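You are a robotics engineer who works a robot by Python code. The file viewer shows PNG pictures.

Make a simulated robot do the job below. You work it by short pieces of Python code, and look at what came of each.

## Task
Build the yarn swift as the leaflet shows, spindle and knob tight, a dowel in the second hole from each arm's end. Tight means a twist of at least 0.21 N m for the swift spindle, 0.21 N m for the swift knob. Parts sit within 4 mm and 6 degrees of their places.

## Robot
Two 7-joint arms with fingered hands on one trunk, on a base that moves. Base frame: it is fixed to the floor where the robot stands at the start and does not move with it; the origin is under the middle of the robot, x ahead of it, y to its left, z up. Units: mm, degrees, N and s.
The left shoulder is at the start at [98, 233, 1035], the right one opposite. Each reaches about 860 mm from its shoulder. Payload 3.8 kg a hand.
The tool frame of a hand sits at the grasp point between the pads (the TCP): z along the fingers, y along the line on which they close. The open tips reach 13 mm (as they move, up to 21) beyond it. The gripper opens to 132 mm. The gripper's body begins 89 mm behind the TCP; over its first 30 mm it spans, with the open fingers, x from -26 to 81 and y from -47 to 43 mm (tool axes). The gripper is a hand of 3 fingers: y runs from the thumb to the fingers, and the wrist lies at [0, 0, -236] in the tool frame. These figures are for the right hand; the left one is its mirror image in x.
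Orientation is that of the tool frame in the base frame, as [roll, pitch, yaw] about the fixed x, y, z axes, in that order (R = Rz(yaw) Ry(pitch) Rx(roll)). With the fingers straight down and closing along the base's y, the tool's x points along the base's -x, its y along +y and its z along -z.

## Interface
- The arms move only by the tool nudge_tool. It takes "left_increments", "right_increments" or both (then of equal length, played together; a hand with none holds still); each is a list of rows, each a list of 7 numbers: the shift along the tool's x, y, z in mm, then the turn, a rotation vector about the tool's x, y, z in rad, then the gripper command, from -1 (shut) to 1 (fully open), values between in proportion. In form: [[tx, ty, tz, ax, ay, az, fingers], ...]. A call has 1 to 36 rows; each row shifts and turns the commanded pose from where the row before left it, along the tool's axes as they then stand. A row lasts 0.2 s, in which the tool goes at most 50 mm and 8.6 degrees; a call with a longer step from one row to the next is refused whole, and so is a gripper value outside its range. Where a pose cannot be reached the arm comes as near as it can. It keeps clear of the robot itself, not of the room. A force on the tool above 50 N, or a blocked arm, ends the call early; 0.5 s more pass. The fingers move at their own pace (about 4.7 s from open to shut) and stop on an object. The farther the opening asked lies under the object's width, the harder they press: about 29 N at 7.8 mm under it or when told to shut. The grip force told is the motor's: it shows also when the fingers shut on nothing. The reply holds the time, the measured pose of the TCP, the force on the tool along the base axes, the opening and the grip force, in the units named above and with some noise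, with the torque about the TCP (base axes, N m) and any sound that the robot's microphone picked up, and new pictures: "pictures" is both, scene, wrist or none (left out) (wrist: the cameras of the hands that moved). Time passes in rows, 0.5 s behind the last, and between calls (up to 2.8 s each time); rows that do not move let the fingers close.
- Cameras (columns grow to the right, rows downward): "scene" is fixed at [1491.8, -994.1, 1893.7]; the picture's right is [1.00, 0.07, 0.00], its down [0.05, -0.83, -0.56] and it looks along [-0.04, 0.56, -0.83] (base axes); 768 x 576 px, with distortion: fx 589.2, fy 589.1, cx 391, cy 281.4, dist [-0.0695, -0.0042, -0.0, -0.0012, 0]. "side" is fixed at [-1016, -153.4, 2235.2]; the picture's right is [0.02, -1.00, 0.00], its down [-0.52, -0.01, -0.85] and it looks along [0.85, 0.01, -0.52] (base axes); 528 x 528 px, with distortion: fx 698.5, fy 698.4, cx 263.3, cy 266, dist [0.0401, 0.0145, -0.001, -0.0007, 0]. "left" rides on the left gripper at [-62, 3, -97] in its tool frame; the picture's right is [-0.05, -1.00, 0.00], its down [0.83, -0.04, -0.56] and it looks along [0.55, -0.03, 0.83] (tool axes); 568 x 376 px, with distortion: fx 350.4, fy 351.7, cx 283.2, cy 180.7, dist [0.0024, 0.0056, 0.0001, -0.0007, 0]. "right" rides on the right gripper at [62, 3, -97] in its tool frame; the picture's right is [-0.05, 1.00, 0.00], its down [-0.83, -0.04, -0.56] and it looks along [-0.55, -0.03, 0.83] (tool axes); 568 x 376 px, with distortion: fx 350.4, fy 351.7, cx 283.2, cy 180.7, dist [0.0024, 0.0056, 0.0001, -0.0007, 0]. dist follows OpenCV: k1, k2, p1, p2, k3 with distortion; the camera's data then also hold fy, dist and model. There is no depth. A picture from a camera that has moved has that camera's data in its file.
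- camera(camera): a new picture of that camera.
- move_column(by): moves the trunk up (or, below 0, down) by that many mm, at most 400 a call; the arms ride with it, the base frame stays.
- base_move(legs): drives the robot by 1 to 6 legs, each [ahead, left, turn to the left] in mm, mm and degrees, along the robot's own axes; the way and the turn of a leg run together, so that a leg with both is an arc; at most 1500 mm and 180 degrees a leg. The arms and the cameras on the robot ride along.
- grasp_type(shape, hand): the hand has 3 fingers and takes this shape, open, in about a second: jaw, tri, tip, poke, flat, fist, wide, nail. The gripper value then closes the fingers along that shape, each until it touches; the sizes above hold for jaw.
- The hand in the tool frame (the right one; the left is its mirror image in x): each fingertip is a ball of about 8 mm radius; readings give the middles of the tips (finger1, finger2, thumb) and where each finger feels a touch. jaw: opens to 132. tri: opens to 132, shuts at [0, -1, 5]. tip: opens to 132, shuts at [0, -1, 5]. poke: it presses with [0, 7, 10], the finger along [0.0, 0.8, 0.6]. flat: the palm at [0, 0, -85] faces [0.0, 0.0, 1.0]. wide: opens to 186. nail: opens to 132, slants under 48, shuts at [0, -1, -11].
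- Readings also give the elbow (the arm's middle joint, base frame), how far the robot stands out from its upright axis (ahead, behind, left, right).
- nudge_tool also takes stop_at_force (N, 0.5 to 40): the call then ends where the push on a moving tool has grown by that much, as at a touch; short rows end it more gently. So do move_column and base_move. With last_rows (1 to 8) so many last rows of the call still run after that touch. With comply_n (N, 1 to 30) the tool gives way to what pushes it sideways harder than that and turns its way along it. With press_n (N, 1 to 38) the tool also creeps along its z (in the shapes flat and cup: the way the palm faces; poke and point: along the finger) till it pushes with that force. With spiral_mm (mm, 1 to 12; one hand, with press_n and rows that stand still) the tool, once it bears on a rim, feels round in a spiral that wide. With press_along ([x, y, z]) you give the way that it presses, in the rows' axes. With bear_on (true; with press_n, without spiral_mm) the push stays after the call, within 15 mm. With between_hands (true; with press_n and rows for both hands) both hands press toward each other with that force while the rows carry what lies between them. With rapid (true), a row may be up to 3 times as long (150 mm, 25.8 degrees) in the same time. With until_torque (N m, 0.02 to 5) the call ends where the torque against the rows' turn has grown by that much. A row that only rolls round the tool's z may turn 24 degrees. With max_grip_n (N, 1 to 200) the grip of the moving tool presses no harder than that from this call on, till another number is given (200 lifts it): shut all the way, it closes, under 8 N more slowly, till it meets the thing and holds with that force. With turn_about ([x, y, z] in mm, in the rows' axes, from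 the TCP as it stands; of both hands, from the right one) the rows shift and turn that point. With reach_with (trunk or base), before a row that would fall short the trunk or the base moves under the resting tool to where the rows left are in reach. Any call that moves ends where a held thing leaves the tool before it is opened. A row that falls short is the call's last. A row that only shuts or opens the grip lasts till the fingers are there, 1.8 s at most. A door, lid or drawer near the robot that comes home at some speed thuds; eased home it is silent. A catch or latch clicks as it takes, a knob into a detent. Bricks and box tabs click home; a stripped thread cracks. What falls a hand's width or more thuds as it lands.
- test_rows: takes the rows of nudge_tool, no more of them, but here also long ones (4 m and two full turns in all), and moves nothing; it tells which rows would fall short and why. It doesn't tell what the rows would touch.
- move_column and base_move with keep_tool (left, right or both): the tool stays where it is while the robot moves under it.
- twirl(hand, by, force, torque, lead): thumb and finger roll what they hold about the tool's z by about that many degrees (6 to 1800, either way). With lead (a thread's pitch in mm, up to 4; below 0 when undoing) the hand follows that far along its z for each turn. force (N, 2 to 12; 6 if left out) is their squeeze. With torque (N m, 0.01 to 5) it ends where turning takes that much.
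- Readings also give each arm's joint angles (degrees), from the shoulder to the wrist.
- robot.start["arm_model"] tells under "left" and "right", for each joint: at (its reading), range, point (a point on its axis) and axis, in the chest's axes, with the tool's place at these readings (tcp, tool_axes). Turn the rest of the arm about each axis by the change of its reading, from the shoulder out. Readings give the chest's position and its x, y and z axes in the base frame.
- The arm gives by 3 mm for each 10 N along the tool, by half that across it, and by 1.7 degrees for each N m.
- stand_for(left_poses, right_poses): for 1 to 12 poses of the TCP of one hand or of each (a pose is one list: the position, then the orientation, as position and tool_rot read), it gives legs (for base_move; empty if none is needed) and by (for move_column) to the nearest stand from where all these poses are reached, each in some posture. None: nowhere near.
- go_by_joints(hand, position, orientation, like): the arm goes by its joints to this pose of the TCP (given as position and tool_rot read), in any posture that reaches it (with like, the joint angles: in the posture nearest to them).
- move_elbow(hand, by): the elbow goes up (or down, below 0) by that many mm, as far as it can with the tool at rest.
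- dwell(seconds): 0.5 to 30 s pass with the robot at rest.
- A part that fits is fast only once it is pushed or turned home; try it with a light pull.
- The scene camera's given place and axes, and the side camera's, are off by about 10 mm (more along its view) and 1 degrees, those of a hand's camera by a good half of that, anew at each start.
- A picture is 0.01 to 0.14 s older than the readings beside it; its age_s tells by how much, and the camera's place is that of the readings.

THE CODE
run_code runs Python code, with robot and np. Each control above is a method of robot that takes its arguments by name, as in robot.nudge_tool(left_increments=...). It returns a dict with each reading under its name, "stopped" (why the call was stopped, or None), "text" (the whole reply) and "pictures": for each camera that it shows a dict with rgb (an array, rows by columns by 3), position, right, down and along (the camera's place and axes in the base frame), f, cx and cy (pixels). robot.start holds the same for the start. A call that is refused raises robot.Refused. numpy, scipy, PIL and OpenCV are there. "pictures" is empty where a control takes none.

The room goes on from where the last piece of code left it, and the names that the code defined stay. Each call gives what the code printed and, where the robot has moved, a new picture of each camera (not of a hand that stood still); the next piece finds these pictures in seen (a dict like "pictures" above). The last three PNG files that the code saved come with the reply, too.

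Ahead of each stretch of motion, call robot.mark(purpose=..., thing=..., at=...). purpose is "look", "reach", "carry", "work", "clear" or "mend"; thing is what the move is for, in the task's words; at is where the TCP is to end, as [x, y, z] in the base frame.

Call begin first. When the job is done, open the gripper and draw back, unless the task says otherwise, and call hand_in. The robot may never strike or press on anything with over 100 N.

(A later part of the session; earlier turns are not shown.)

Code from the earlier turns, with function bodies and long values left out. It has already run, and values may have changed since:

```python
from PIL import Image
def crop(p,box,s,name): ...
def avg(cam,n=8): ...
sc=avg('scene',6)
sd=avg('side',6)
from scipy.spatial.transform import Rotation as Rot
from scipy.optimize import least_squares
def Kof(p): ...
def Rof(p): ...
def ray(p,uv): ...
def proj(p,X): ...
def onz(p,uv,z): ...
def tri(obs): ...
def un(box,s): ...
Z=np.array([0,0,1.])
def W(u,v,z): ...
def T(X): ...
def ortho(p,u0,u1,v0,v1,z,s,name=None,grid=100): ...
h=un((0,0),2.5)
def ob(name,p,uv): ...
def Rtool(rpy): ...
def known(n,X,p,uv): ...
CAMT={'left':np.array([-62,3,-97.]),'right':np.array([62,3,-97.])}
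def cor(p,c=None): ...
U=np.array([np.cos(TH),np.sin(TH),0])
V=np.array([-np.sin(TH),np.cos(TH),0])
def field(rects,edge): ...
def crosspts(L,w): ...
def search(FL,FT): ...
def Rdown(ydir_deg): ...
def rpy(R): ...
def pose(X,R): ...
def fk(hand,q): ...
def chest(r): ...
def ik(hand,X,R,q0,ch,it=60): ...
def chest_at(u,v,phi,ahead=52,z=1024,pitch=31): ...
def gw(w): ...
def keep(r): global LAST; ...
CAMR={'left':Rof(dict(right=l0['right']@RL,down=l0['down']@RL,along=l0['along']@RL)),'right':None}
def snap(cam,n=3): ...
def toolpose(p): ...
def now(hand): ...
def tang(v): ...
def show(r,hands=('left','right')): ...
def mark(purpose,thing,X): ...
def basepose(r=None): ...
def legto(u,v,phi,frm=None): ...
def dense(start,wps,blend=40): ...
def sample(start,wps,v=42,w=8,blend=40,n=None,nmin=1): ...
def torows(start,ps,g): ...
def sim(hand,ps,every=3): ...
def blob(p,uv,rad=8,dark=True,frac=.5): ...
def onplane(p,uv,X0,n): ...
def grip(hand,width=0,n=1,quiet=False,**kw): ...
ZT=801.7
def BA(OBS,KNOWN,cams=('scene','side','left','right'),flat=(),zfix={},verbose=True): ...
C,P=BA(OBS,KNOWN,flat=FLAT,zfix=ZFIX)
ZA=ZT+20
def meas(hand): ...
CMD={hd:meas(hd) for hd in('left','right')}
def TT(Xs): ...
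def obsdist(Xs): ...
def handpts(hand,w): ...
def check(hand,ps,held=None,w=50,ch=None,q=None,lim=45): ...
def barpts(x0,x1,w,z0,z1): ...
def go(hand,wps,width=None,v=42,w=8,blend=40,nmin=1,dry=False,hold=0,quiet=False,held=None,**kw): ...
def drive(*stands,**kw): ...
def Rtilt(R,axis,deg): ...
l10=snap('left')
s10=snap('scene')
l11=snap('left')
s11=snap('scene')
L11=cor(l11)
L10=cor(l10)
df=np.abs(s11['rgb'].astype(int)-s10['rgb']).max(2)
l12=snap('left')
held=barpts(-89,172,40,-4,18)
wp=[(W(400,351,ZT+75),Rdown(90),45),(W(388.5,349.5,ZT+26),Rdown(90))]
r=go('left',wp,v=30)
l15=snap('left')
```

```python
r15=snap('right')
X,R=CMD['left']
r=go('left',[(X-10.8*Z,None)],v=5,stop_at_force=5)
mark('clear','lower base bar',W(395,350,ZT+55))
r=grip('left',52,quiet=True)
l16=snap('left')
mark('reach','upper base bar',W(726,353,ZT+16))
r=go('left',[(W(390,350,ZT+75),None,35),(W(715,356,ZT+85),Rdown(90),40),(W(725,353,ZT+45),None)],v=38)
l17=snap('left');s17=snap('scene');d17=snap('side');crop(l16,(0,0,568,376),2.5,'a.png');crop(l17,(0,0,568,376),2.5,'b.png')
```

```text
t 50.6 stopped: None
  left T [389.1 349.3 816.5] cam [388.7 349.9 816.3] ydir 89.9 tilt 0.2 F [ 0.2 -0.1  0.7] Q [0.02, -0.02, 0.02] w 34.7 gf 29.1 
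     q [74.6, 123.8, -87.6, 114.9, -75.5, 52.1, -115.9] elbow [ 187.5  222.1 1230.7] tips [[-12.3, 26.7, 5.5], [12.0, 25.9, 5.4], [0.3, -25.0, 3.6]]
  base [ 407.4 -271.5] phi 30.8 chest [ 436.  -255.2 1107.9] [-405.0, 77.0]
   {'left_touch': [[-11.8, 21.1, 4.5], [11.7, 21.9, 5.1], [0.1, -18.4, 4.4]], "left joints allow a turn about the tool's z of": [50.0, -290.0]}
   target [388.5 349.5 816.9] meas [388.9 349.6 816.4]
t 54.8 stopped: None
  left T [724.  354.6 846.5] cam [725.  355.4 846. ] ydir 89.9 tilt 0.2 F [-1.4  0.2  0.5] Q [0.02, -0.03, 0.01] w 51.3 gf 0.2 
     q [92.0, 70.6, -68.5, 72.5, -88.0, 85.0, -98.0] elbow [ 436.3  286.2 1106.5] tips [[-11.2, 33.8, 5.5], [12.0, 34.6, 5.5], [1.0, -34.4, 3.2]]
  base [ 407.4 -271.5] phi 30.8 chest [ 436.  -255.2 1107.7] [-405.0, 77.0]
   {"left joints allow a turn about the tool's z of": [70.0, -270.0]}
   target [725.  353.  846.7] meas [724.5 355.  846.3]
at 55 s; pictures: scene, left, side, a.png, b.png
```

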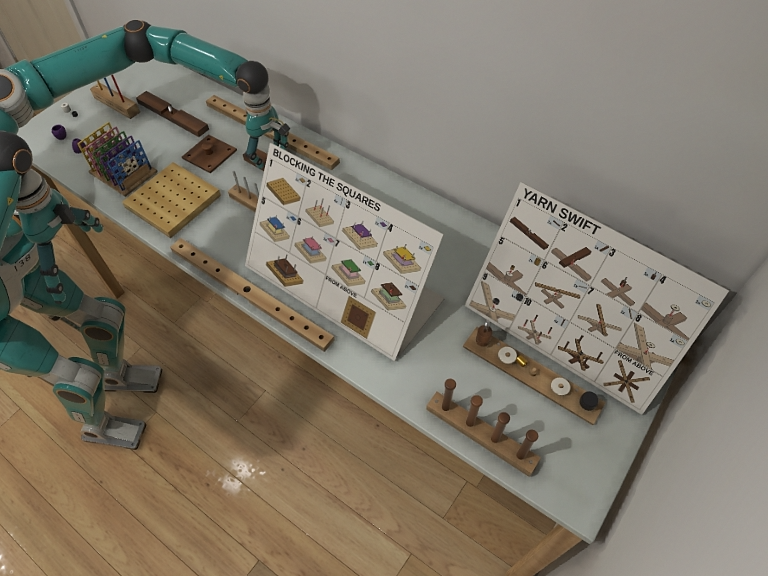

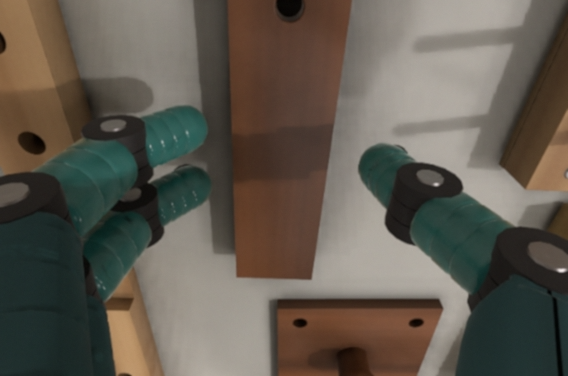

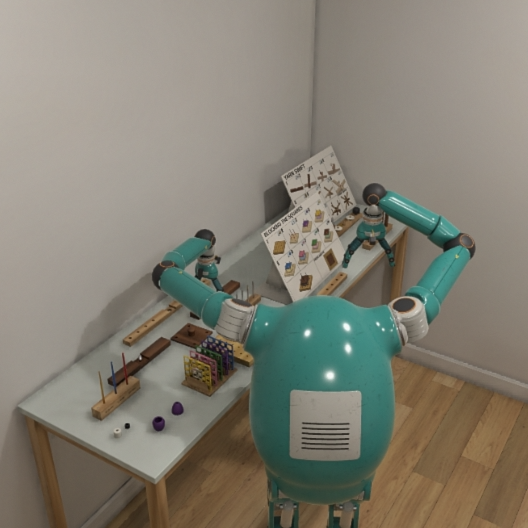

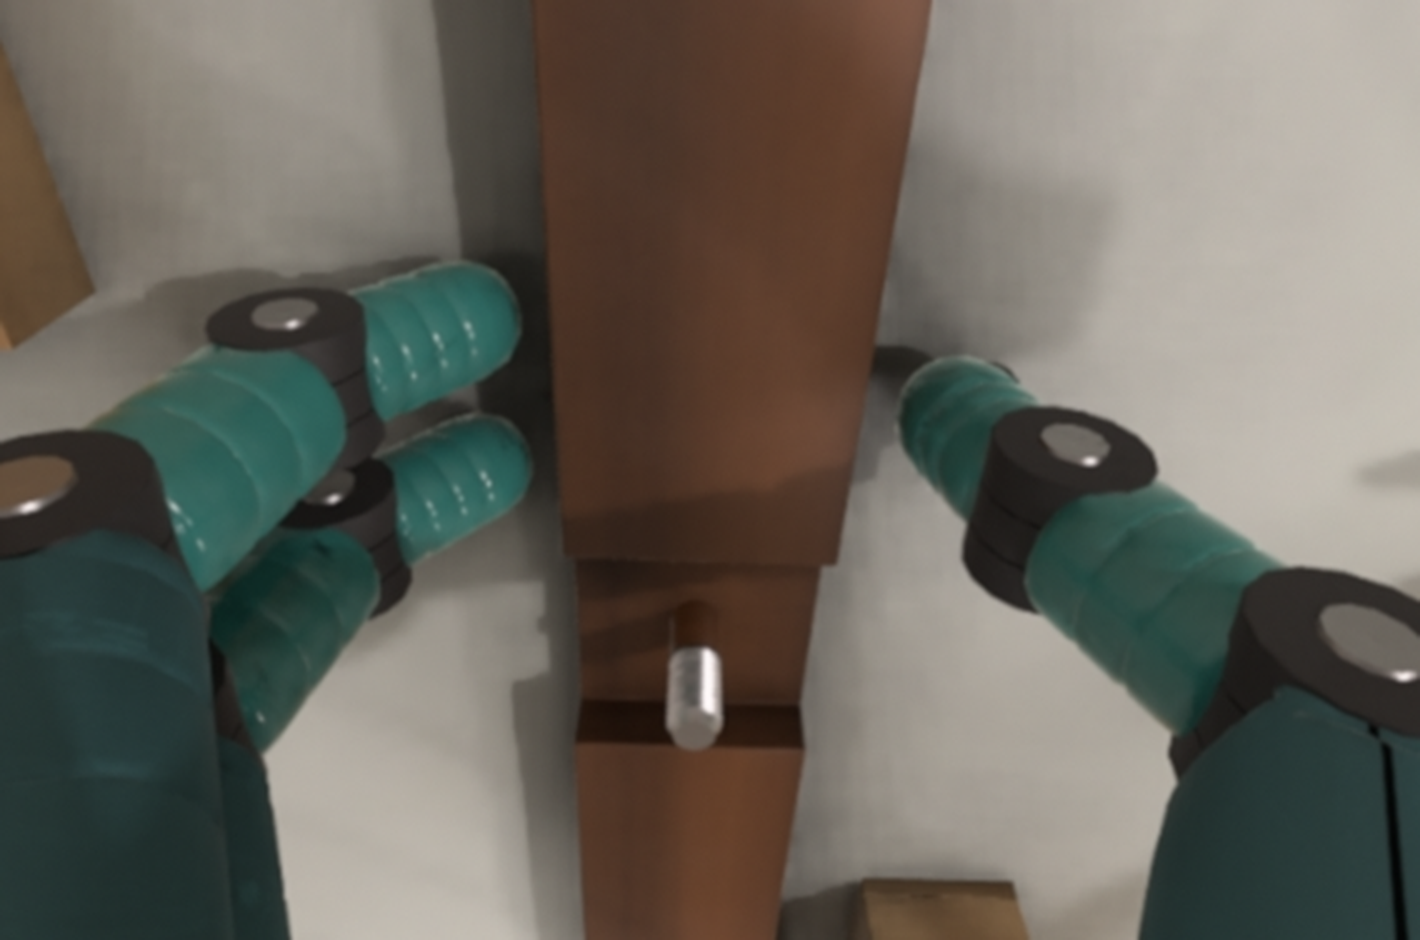

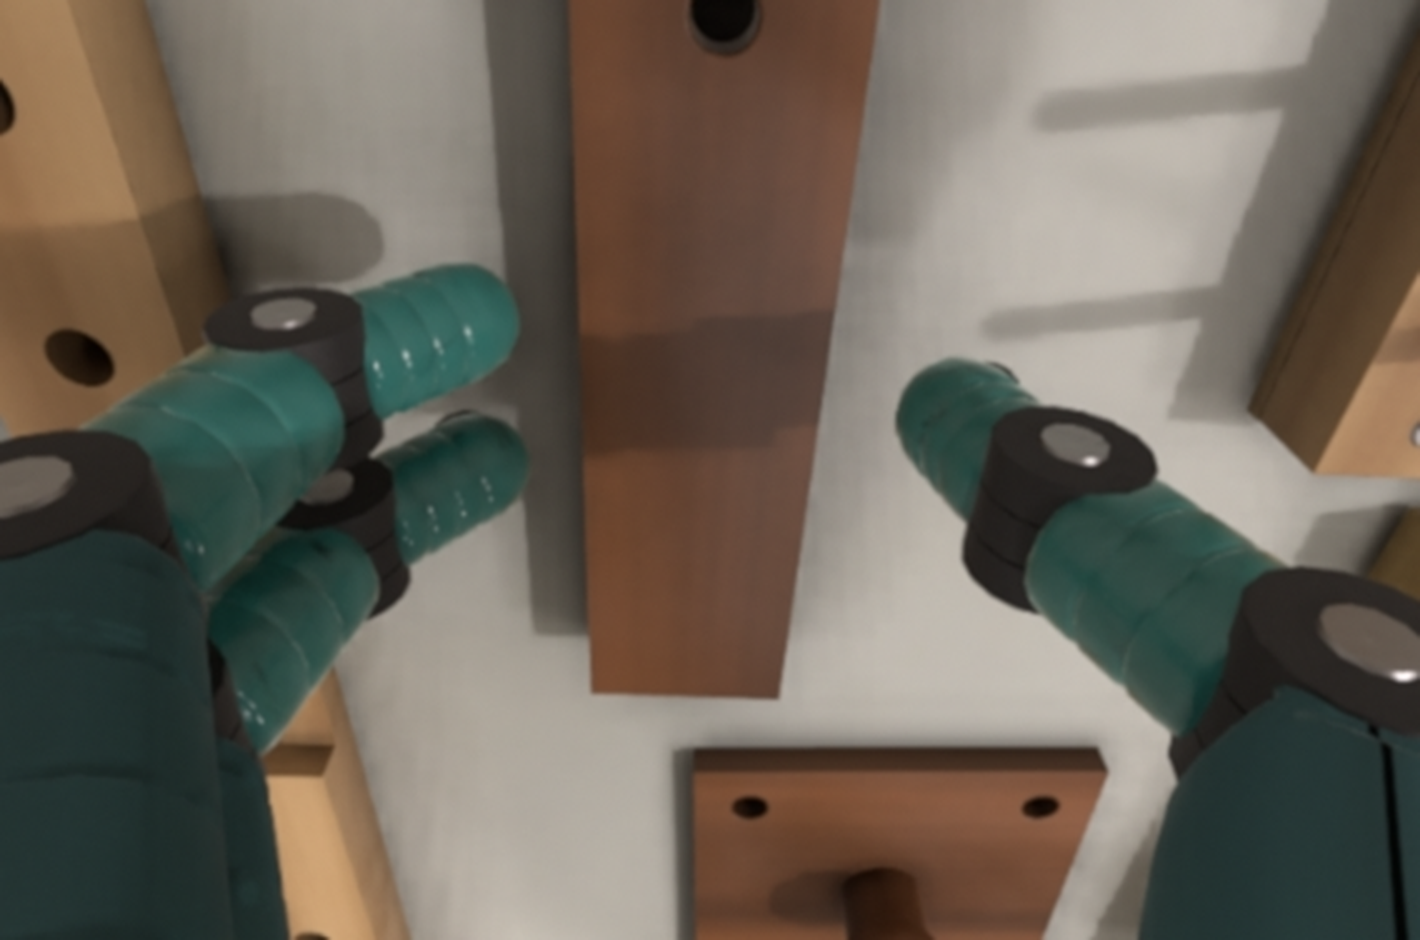

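```python
def camat(p,X,R):
    q=dict(p);q['position']=X+R@CAMT[p['cam']];q['right'],q['down'],q['along']=CAMR[p['cam']]@R.T;return cor(q)
def tcam(p): return camat(p,np.zeros(3),np.eye(3))
def mpose(p):
    X,R=toolpose(p);r=p['r'];hd=p['cam']
    return (X+np.array(r[hd+'_position']))/2,Rot.from_matrix(np.array([R,Rtool(r[hd+'_tool_rot'])])).mean().as_matrix()
def wcam(p): return camat(p,*mpose(p))
L16=wcam(l16);L17=wcam(l17)
c=np.array([T(onz(L16,h(*q),ZA)) for q in[(565,554),(837,565),(577,742),(804,749),(533,3),(931,3),(585,936),(777,936)]]);print(c,c[:4].mean(0))
CEN=c[:4].mean(0)
for z in(32,34,35,36): print(z,T(onz(L16,h(694,729),ZT+z)))
c=np.array([T(onz(L17,h(*q),ZA)) for q in[(724,18),(592,692),(779,698),(569,3),(879,3),(687,18),(761,18)]]);print(c)
print([T(onz(L17,h(*q),ZT+9)) for q in[(750,807),(1040,807)]],T(P['lid_BR']),T(P['lid_FR']))
```

```text
[[368.9 370.3 821.7]
 [368.2 330.7 821.7]
 [327.4 370.1 821.7]
 [326.7 331.2 821.7]
 [439.8 370.2 821.7]
 [441.6 330.6 821.7]
 [265.3 370.7 821.7]
 [266.2 330.5 821.7]] [347.8 350.6 821.7]
32 [346.2 350.8 833.7]
34 [348.7 350.9 835.7]
35 [349.9 350.9 836.7]
36 [351.1 351.  837.7]
[[771.5 355.6 821.7]
 [641.5 376.5 821.7]
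 [640.9 336.6 821.7]
 [772.3 375.7 821.7]
 [774.1 335.5 821.7]
 [771.2 360.4 821.7]
 [771.7 350.7 821.7]]
[array([586.7, 338.4, 810.7]), array([588.9, 262.8, 810.7])] [588.4 337.3 810.6] [591.8 262.4 810.5]
at 55 s; pictures: none, as the robot has not moved
```

```python
CMD['left']=(W(724.7,354.6,846.4),CMD['left'][1])
r=go('left',[(W(728.5,355.4,ZT+16.5),Rdown(89.7))],v=14)
r=grip('left',0);l18=snap('left')
held=barpts(-174,88,40,-4,19)
wp=[(W(725,355,ZT+85),None,35),(W(520,355,ZT+90),Rdown(115),60),(W(352,310,ZT+88),Rdown(180),25),(W(347.8,307.6,ZT+56),Rdown(180))]
go('left',wp,dry=True,held=held)
crop(l18,(0,0,568,376),2.5,'a.png')
```

```text
t 56.0 stopped: None
  left T [729.  354.9 817.3] cam [728.2 354.  818.1] ydir 89.9 tilt 0.2 F [-0.5  0.4  0.5] Q [0.0, 0.01, -0.02] w 51.3 gf 0.0 
     q [89.8, 68.5, -69.1, 70.7, -89.1, 82.3, -98.5] elbow [ 441.4  283.2 1094.5] tips [[-11.2, 33.8, 5.5], [12.0, 34.6, 5.5], [1.0, -34.4, 3.2]]
  base [ 407.4 -271.5] phi 30.8 chest [ 436.  -255.2 1107.7] [-405.0, 77.0]
   {"left joints allow a turn about the tool's z of": [70.0, -270.0]}
   target [728.5 355.4 818.2] meas [728.6 354.5 817.7]
t 57.3 stopped: None
  left T [729.2 354.7 817.2] cam [728.5 353.9 818.1] ydir 89.9 tilt 0.2 F [ 1.2  0.4 -0.4] Q [0.01, -0.03, -0.02] w 35.2 gf 29.1 
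     q [89.8, 68.5, -69.1, 70.7, -89.1, 82.2, -98.5] elbow [ 441.4  283.2 1094.5] tips [[-11.3, 25.6, 4.8], [12.2, 25.5, 5.1], [0.4, -25.5, 4.0]]
  base [ 407.4 -271.5] phi 30.8 chest [ 436.  -255.1 1107.7] [-405.0, 77.0]
   {'left_mean force': [0.01, 0.13, 0.03], 'left_touch': [[-10.8, 21.9, 5.2], [11.4, 20.5, 5.5], [0.1, -19.6, 4.1]], 'right_mean force': [-0.15, -0.05, 0.14], "left joints allow a turn about the tool's z of": [70.0, -270.0]}
ikerr 0.2 q [ 72. 137. -86. 126. -72.  51. -29.] elbow [ 153.9  166.9 1273.1] [((35, 1), ('held', 'lid')), ((37, 10), ('held', 'lidknob')), ((41, 0), ('held', 'plateB'))]
17 every row is in reach
at 57 s; pictures: scene, left, side, a.png
```

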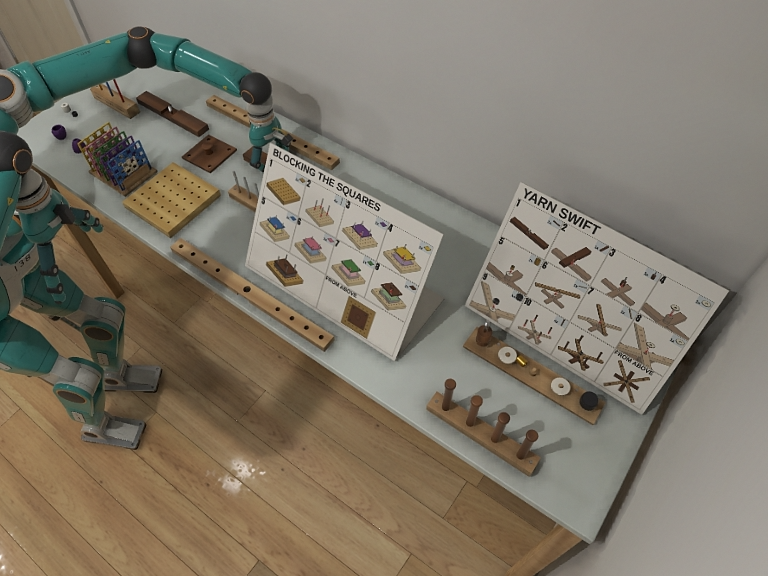

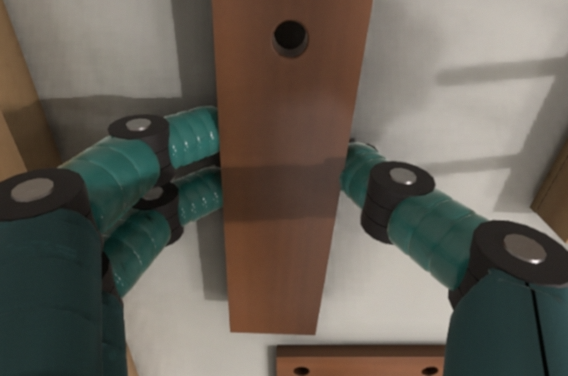

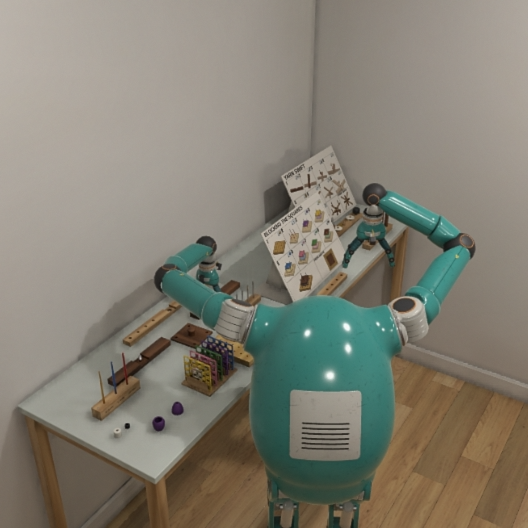

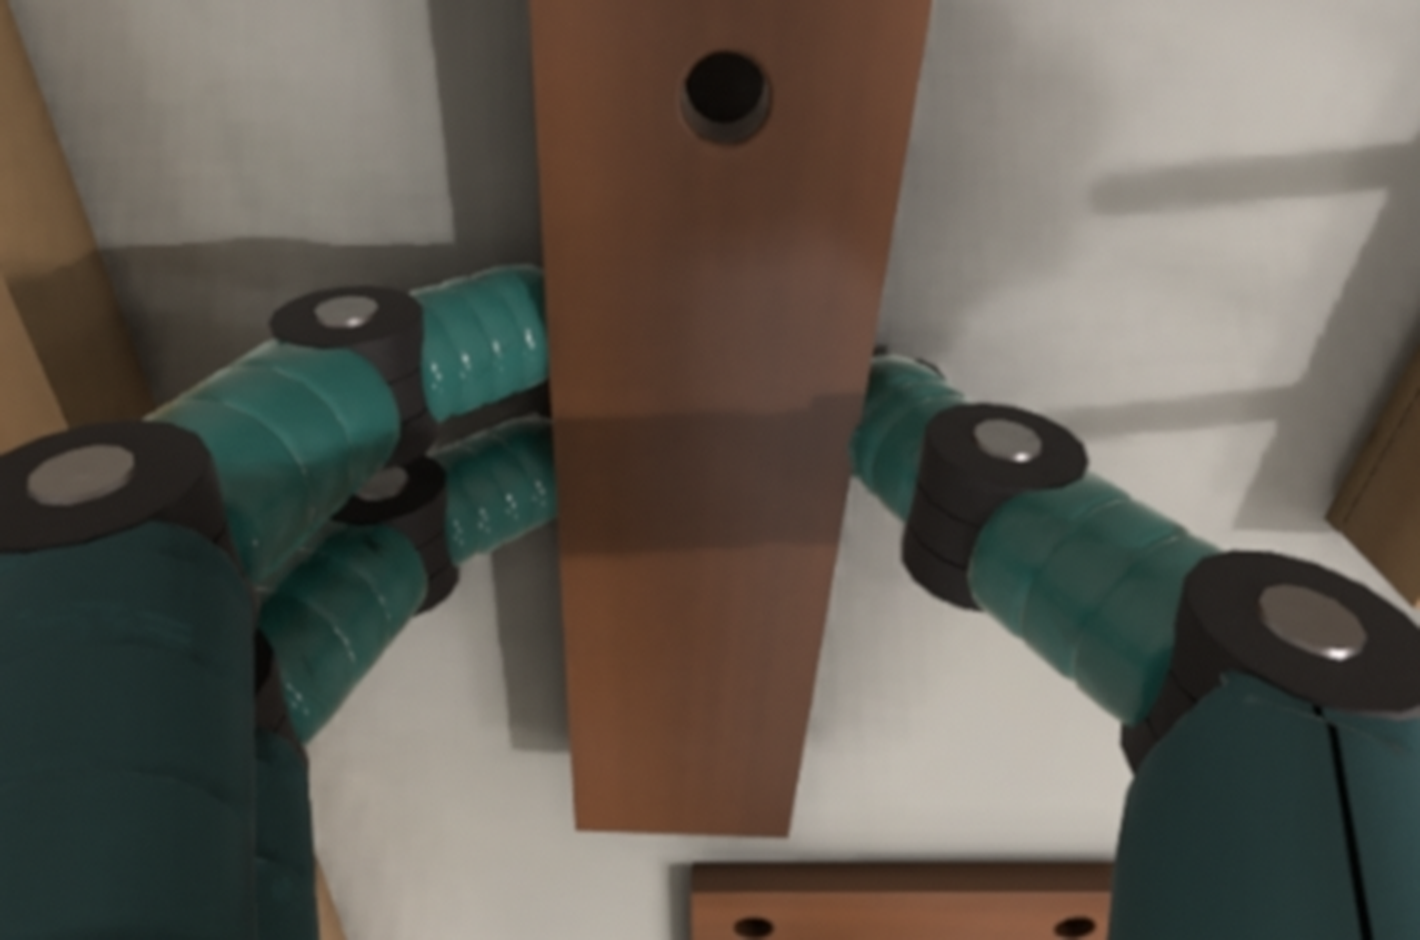

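```python
TL=tcam(l18)
print([onz(TL,h(*q),-4) for q in[(726,98),(576,829),(789,836),(529,3),(932,3)]])
mark('carry','upper base bar',W(348,307.6,ZT+16))
wp=[(W(725,355,ZT+85),None,35),(W(520,355,ZT+90),Rdown(115),60),(W(352,310,ZT+85),Rdown(180),25),(W(348.3,307.6,ZT+47),Rdown(180))]
r=go('left',wp,v=34,w=7)
l19=snap('left');crop(l19,(0,0,568,376),2.5,'a.png');crop(l19,(255,5,325,75),12,'b.png')
```

```text
[array([-43. ,   0.9,  -4. ]), array([87.9, 21.7, -4. ]), array([ 88.8, -18.7,  -4. ]), array([-51.1,  21.2,  -4. ]), array([-52.9, -19.4,  -4. ])]
t 61.7 stopped: None
  left T [349.2 305.2 848.1] cam [348.6 305.2 848.7] ydir -179.9 tilt 0.4 F [-0.5  0.4 -0.7] Q [-0.06, -0.0, 0.01] w 35.2 gf 28.4 
     q [74.0, 136.1, -88.0, 125.9, -73.9, 51.3, -27.9] elbow [ 153.7  170.9 1263.7] tips [[-11.3, 25.6, 4.8], [12.2, 25.5, 5.1], [0.4, -25.5, 4.0]]
  base [ 407.4 -271.5] phi 30.8 chest [ 436.5 -254.9 1104.7] [-405.0, 77.0]
   {'left_touch': [[-10.8, 20.5, 4.8], [12.5, 21.0, 4.4], [0.6, -19.3, 3.5]], "left joints allow a turn about the tool's z of": [140.0, -230.0]}
   target [348.3 307.6 848.7] meas [348.9 305.2 848.4]
at 62 s; pictures: scene, left, side, a.png, b.png
```

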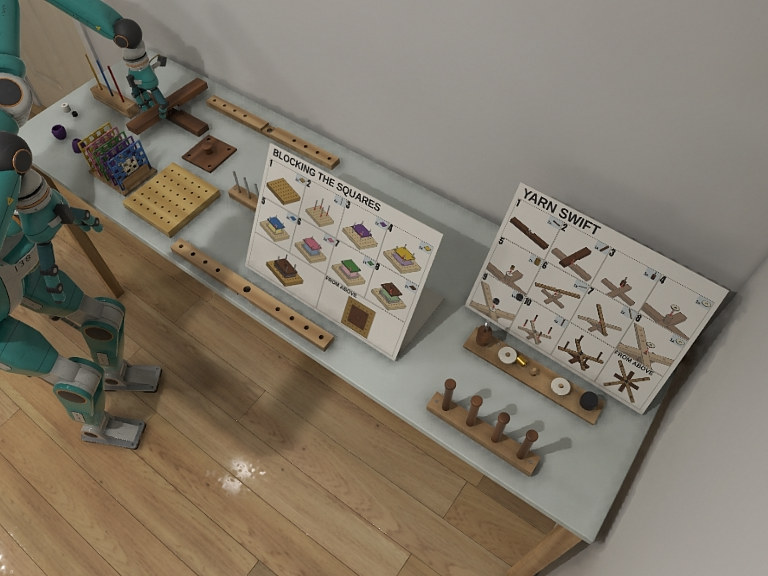

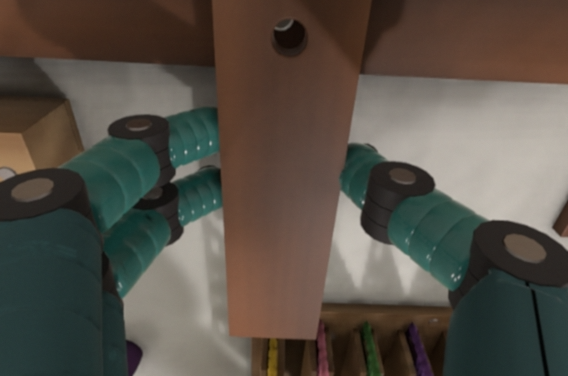

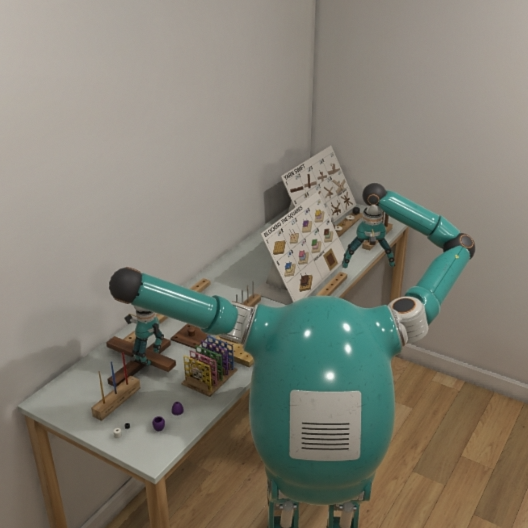

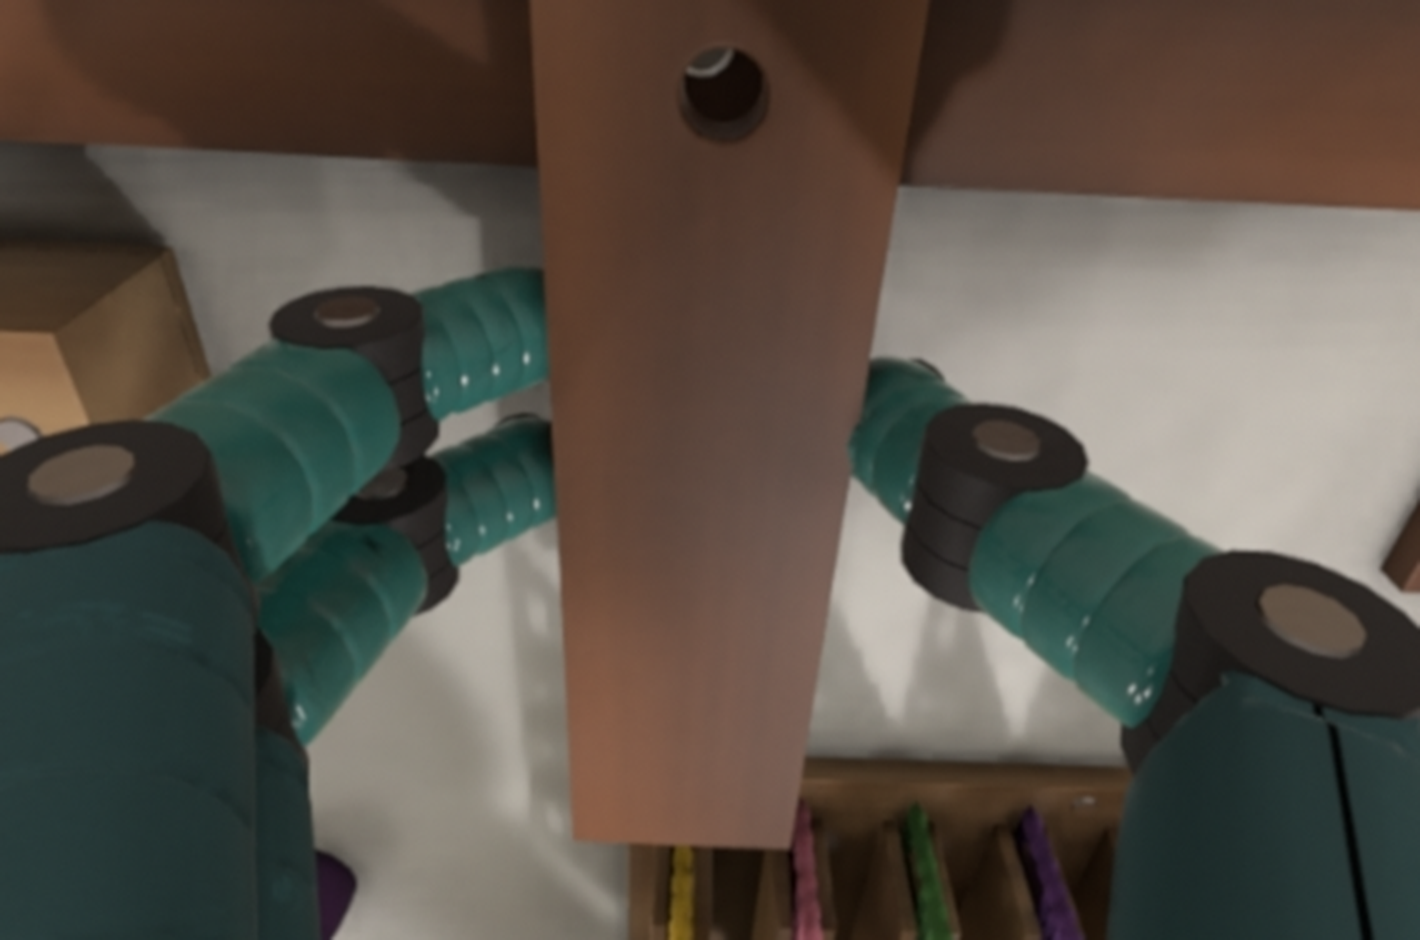

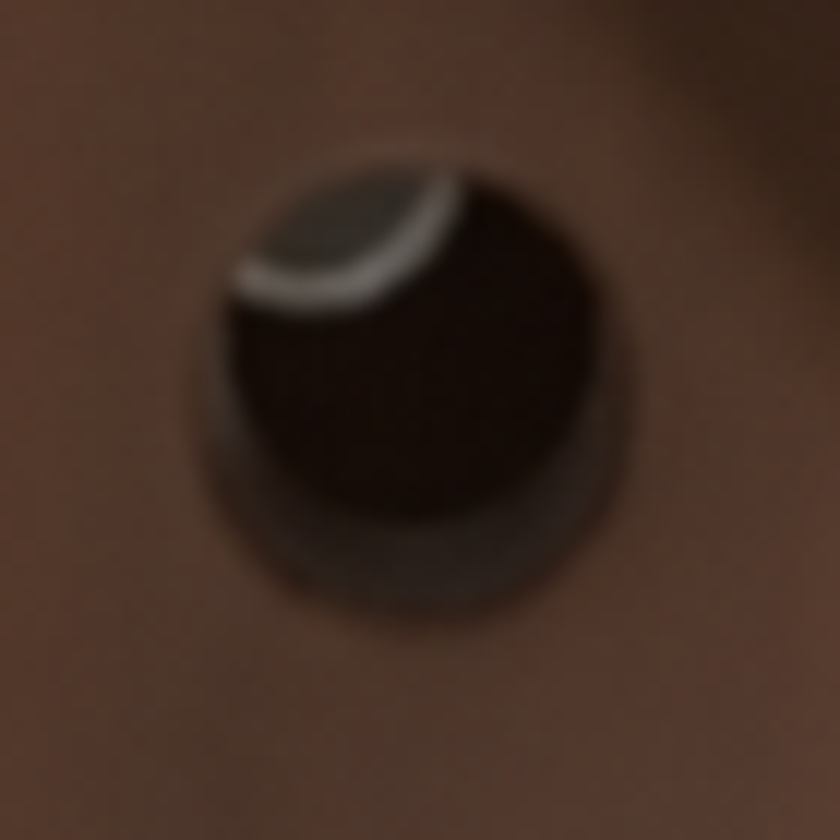

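```python
def circ(pts,r=None):
    pts=np.array(pts)[:,:2]
    if r is None:
        A=np.c_[2*pts,np.ones(len(pts))];s=np.linalg.lstsq(A,(pts**2).sum(1),rcond=None)[0];return s[:2],np.sqrt(s[2]+s[:2]@s[:2])
    c0,_=circ(pts);s=least_squares(lambda c:np.linalg.norm(pts-c,axis=1)-r,c0);return s.x,np.abs(s.fun).max()
L19=wcam(l19);X,R=mpose(l19);g=un((255,5),12)
sp=[T(onz(L19,g(*q),ZT+32.5)) for q in[(235,295),(310,315),(380,298),(435,250),(465,195)]];print('stud',circ(sp),circ(sp,4))
hp=[T(onz(L19,g(*q),X[2]-7)) for q in[(225,340),(290,480),(410,522),(530,480),(598,340)]];print('hole bottom',circ(hp))
hp=[T(onz(L19,g(*q),X[2]+3)) for q in[(192,400),(415,630),(640,400),(415,163)]];print('hole top',circ(hp))
print('lower edge',[T(onz(L19,h(*q),ZA)) for q in[(3,140),(530,167),(903,185),(1416,210)]])
TL=tcam(l19);e=[onplane(TL,h(*q),np.array([88.3,0,0]),np.array([1.,0,0])) for q in[(573,839),(790,849)]];print('end',e,[T(X+R@a) for a in e])
print('near',[T(X+R@onz(TL,h(*q),-2.7)) for q in[(529,3),(928,3)]], 'tilt',R[:,2]@U*57.3,R[:,2]@V*57.3)
```

```text
stud (array([345.2, 350.9]), np.float64(4.184203853861608)) (array([345.2, 350.7]), np.float64(0.05544022164718676))
hole bottom (array([347.8, 347.9]), np.float64(4.567423126880027))
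hole top (array([347.7, 348.3]), np.float64(4.958597409849326))
lower edge [array([246.9, 331. , 821.7]), array([321.1, 331. , 821.7]), array([375.8, 331. , 821.7]), array([453.3, 330.8, 821.7])]
end [array([88.3, 22. , -5.8]), array([ 88.3, -18.6,  -7. ])] [array([327.1, 216.9, 854.8]), array([367.7, 217. , 855.9])]
near [array([327.3, 356.1, 850.8]), array([368.1, 358.1, 850.7])] tilt -0.08798009833291644 -0.3843118319201418
at 62 s; pictures: none, as the robot has not moved
```

```python
def about(hand,piv,axis,deg,shift):
    X,R=CMD[hand];Q=Rot.from_rotvec(np.radians(deg)*np.array(axis)).as_matrix();c=X+R@np.array(piv,float)
    return c+Q@(X-c)+shift,Q@R
r=go('left',[about('left',[-43,0,6],U,1.6,-2.6*U+2.8*V-5*Z)],v=4)
l20=snap('left');crop(l20,(255,5,325,75),12,'b.png')
```

```text
t 62.7 stopped: None
  left T [346.5 307.9 844.2] cam [346.  308.  844.4] ydir -179.9 tilt 1.3 F [ 0.3  0.2 -1.9] Q [-0.08, -0.0, 0.01] w 35.2 gf 29.1 
     q [73.2, 136.4, -88.6, 126.8, -76.7, 48.9, -26.2] elbow [ 154.3  168.1 1266.7] tips [[-11.3, 25.6, 4.8], [12.2, 25.5, 5.1], [0.4, -25.5, 4.0]]
  base [ 407.4 -271.5] phi 30.8 chest [ 436.4 -255.  1104.7] [-405.0, 77.0]
   {'left_touch': [[-11.1, 20.9, 4.9], [10.9, 20.8, 5.2], [-0.7, -18.7, 5.0]], "left joints allow a turn about the tool's z of": [140.0, -230.0]}
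   target [345.7 310.2 842.5] meas [346.3 308.  844.3]
at 63 s; pictures: scene, left, side, b.png
```

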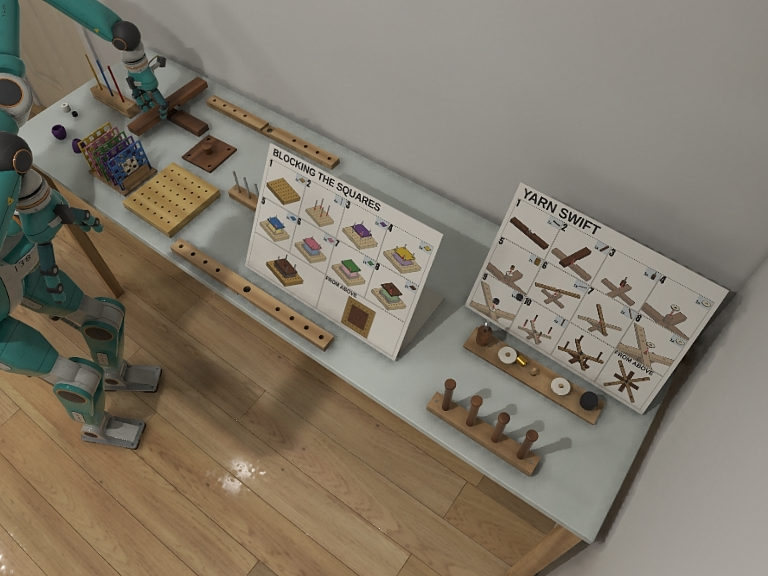

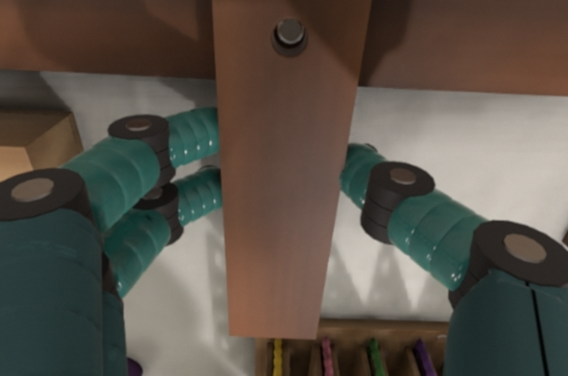

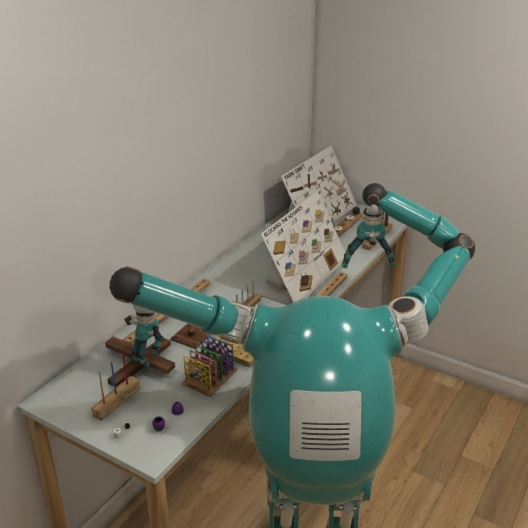

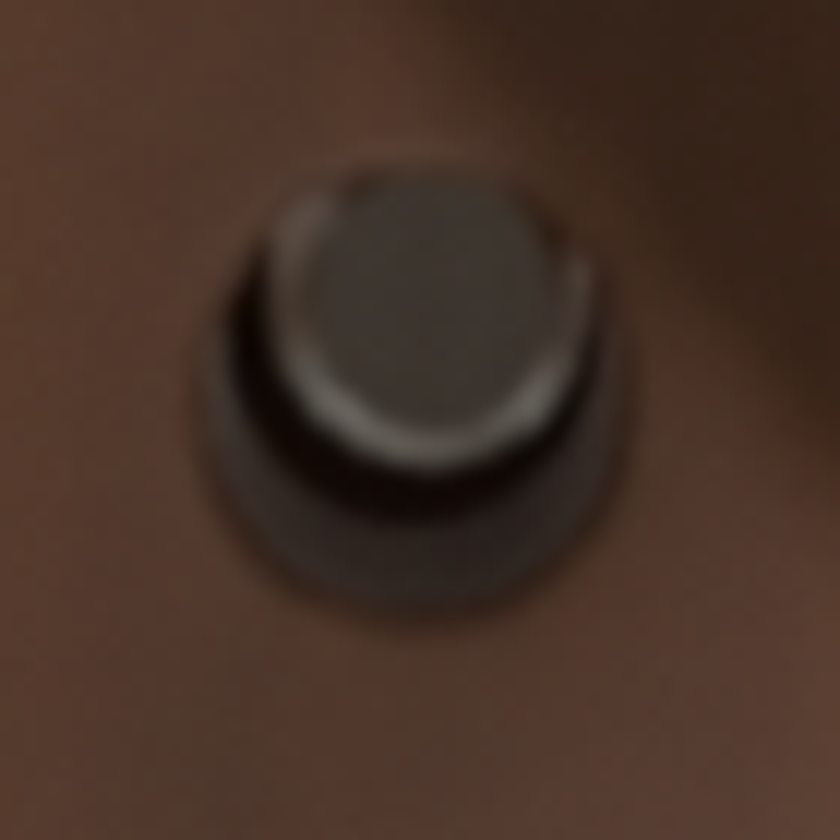

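```python
X,R=CMD['left']
r=go('left',[(X+.4*U-2*Z,None,0),(X+.4*U-26*Z,None)],v=3,stop_at_force=6)
l21=snap('left');s21=snap('scene');d21=snap('side');crop(l21,(0,0,568,376),2.5,'a.png');crop(d21,(85,300,205,400),9,'b.png')
```

```text
t 65.1 stopped: stopped in row 10 (left hand): the force on the tool changed by as much as was asked; the commanded pose now lies on the row's line, as far along as the tool got
  left T [345.5 308.4 826.1] cam [347.5 308.2 825.9] ydir -179.9 tilt 1.6 F [ 0.2 -0.2  0.2] Q [0.03, 0.07, -0.01] w 35.2 gf 29.1 
     q [71.4, 134.0, -89.8, 126.5, -79.2, 45.9, -24.1] elbow [ 162.8  178.7 1261.6] tips [[-11.3, 25.6, 4.8], [12.2, 25.5, 5.1], [-0.7, -24.7, 3.2]]
  base [ 407.4 -271.3] phi 30.8 chest [ 436.4 -255.2 1104.7] [-405.0, 77.0]
   {'left_touch': [[-11.1, 20.3, 4.9], [11.5, 20.6, 4.8], [0.0, -18.4, 3.4]], "left joints allow a turn about the tool's z of": [150.0, -200.0], 'stopped in row 10 (left hand)': "the force on the tool changed by as much as was asked; the commanded pose now lies on the row's line, as far along as the tool got"}
   target [346.1 310.2 816.5] meas [346.5 308.3 826. ]
at 65 s; pictures: scene, left, side, a.png, b.png
```

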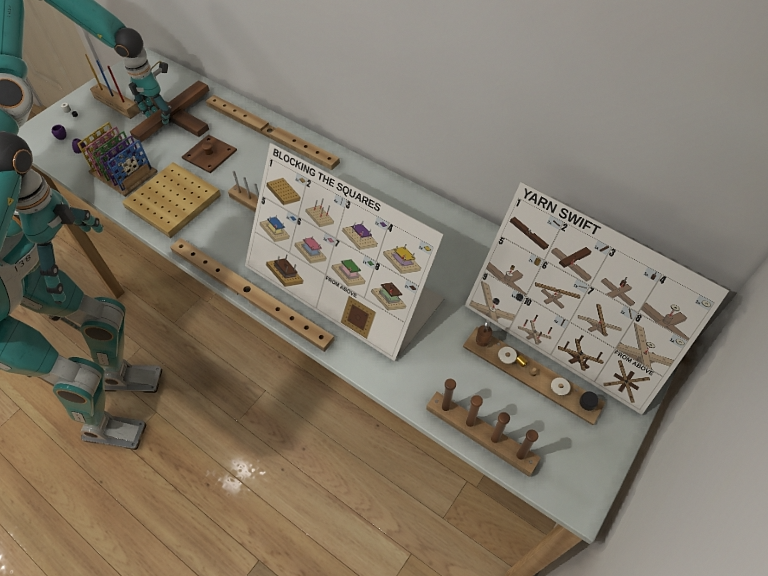

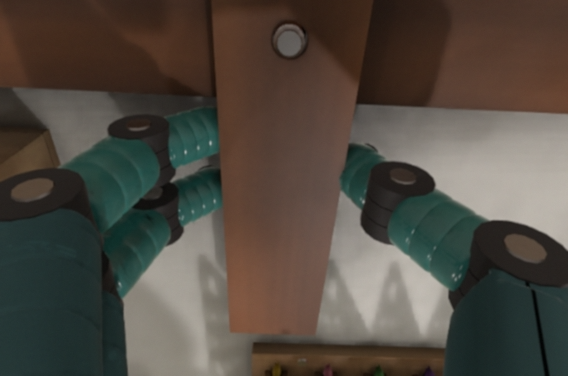

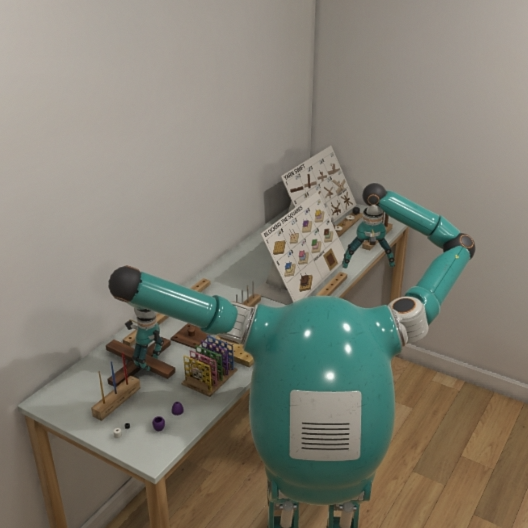

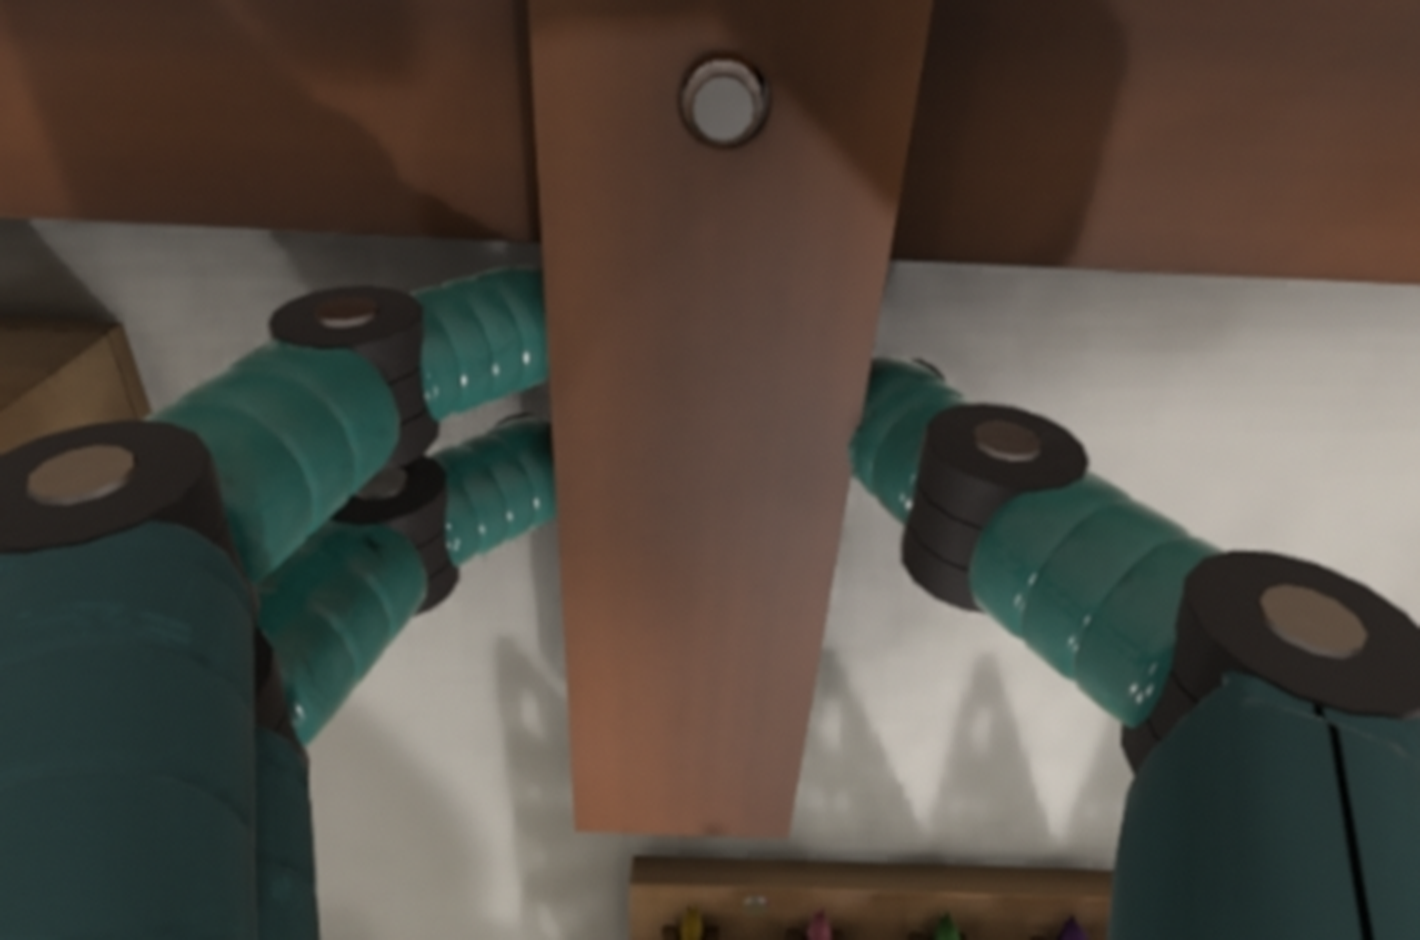

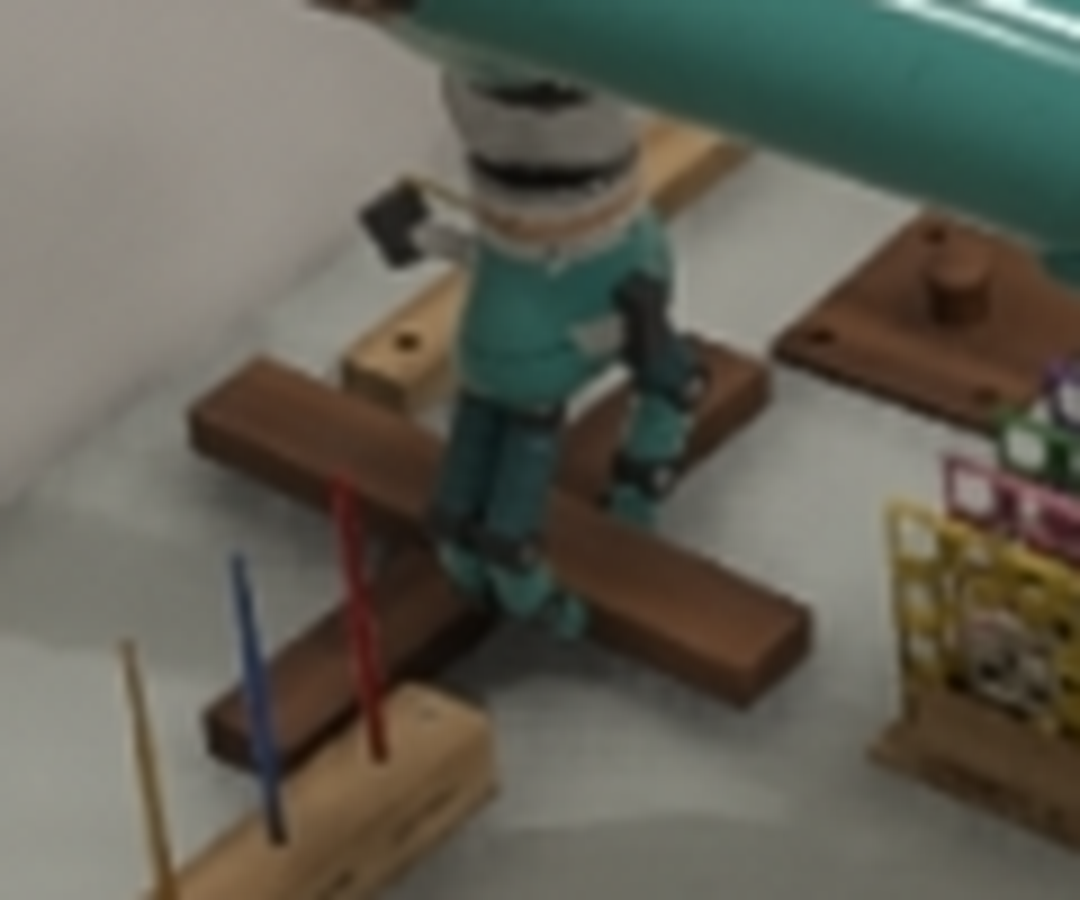

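```python
mark('work','upper base bar',W(346.5,308.3,ZT+16))
X,R=about('left',[-43,0,6],U,-1.4,0*Z)
r=go('left',[(X-2*Z,R,0),(X-13*Z,R)],v=2,w=1,stop_at_force=14)
l22=snap('left');s22=snap('scene');d22=snap('side');crop(l22,(0,0,568,376),2.5,'a.png');crop(d22,(85,300,205,400),9,'b.png')
```

```text
t 67.1 stopped: stopped in row 7 (left hand): the force on the tool changed by as much as was asked; the commanded pose now lies on the row's line, as far along as the tool got
  left T [347.1 308.7 826. ] cam [346.9 306.8 826.2] ydir -179.8 tilt 0.9 F [-0.2 -0.3  3.1] Q [0.04, 0.03, -0.02] w 35.8 gf 29.2 
     q [71.3, 133.5, -89.7, 125.7, -78.0, 46.4, -25.0] elbow [ 161.6  185.6 1258.2] tips [[-11.3, 25.6, 4.8], [12.2, 25.5, 5.1], [-0.7, -24.7, 3.2]]
  base [ 407.5 -271.4] phi 30.8 chest [ 436.5 -255.4 1104.7] [-405.0, 77.0]
   {'left_touch': [[-10.6, 20.0, 5.2], [11.6, 20.7, 5.4], [-0.4, -18.9, 2.9]], "left joints allow a turn about the tool's z of": [140.0, -200.0], 'stopped in row 7 (left hand)': "the force on the tool changed by as much as was asked; the commanded pose now lies on the row's line, as far along as the tool got"}
   target [346.5 308.4 814.1] meas [347.  307.7 826.1]
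at 67 s; pictures: scene, side, a.png, b.png
```

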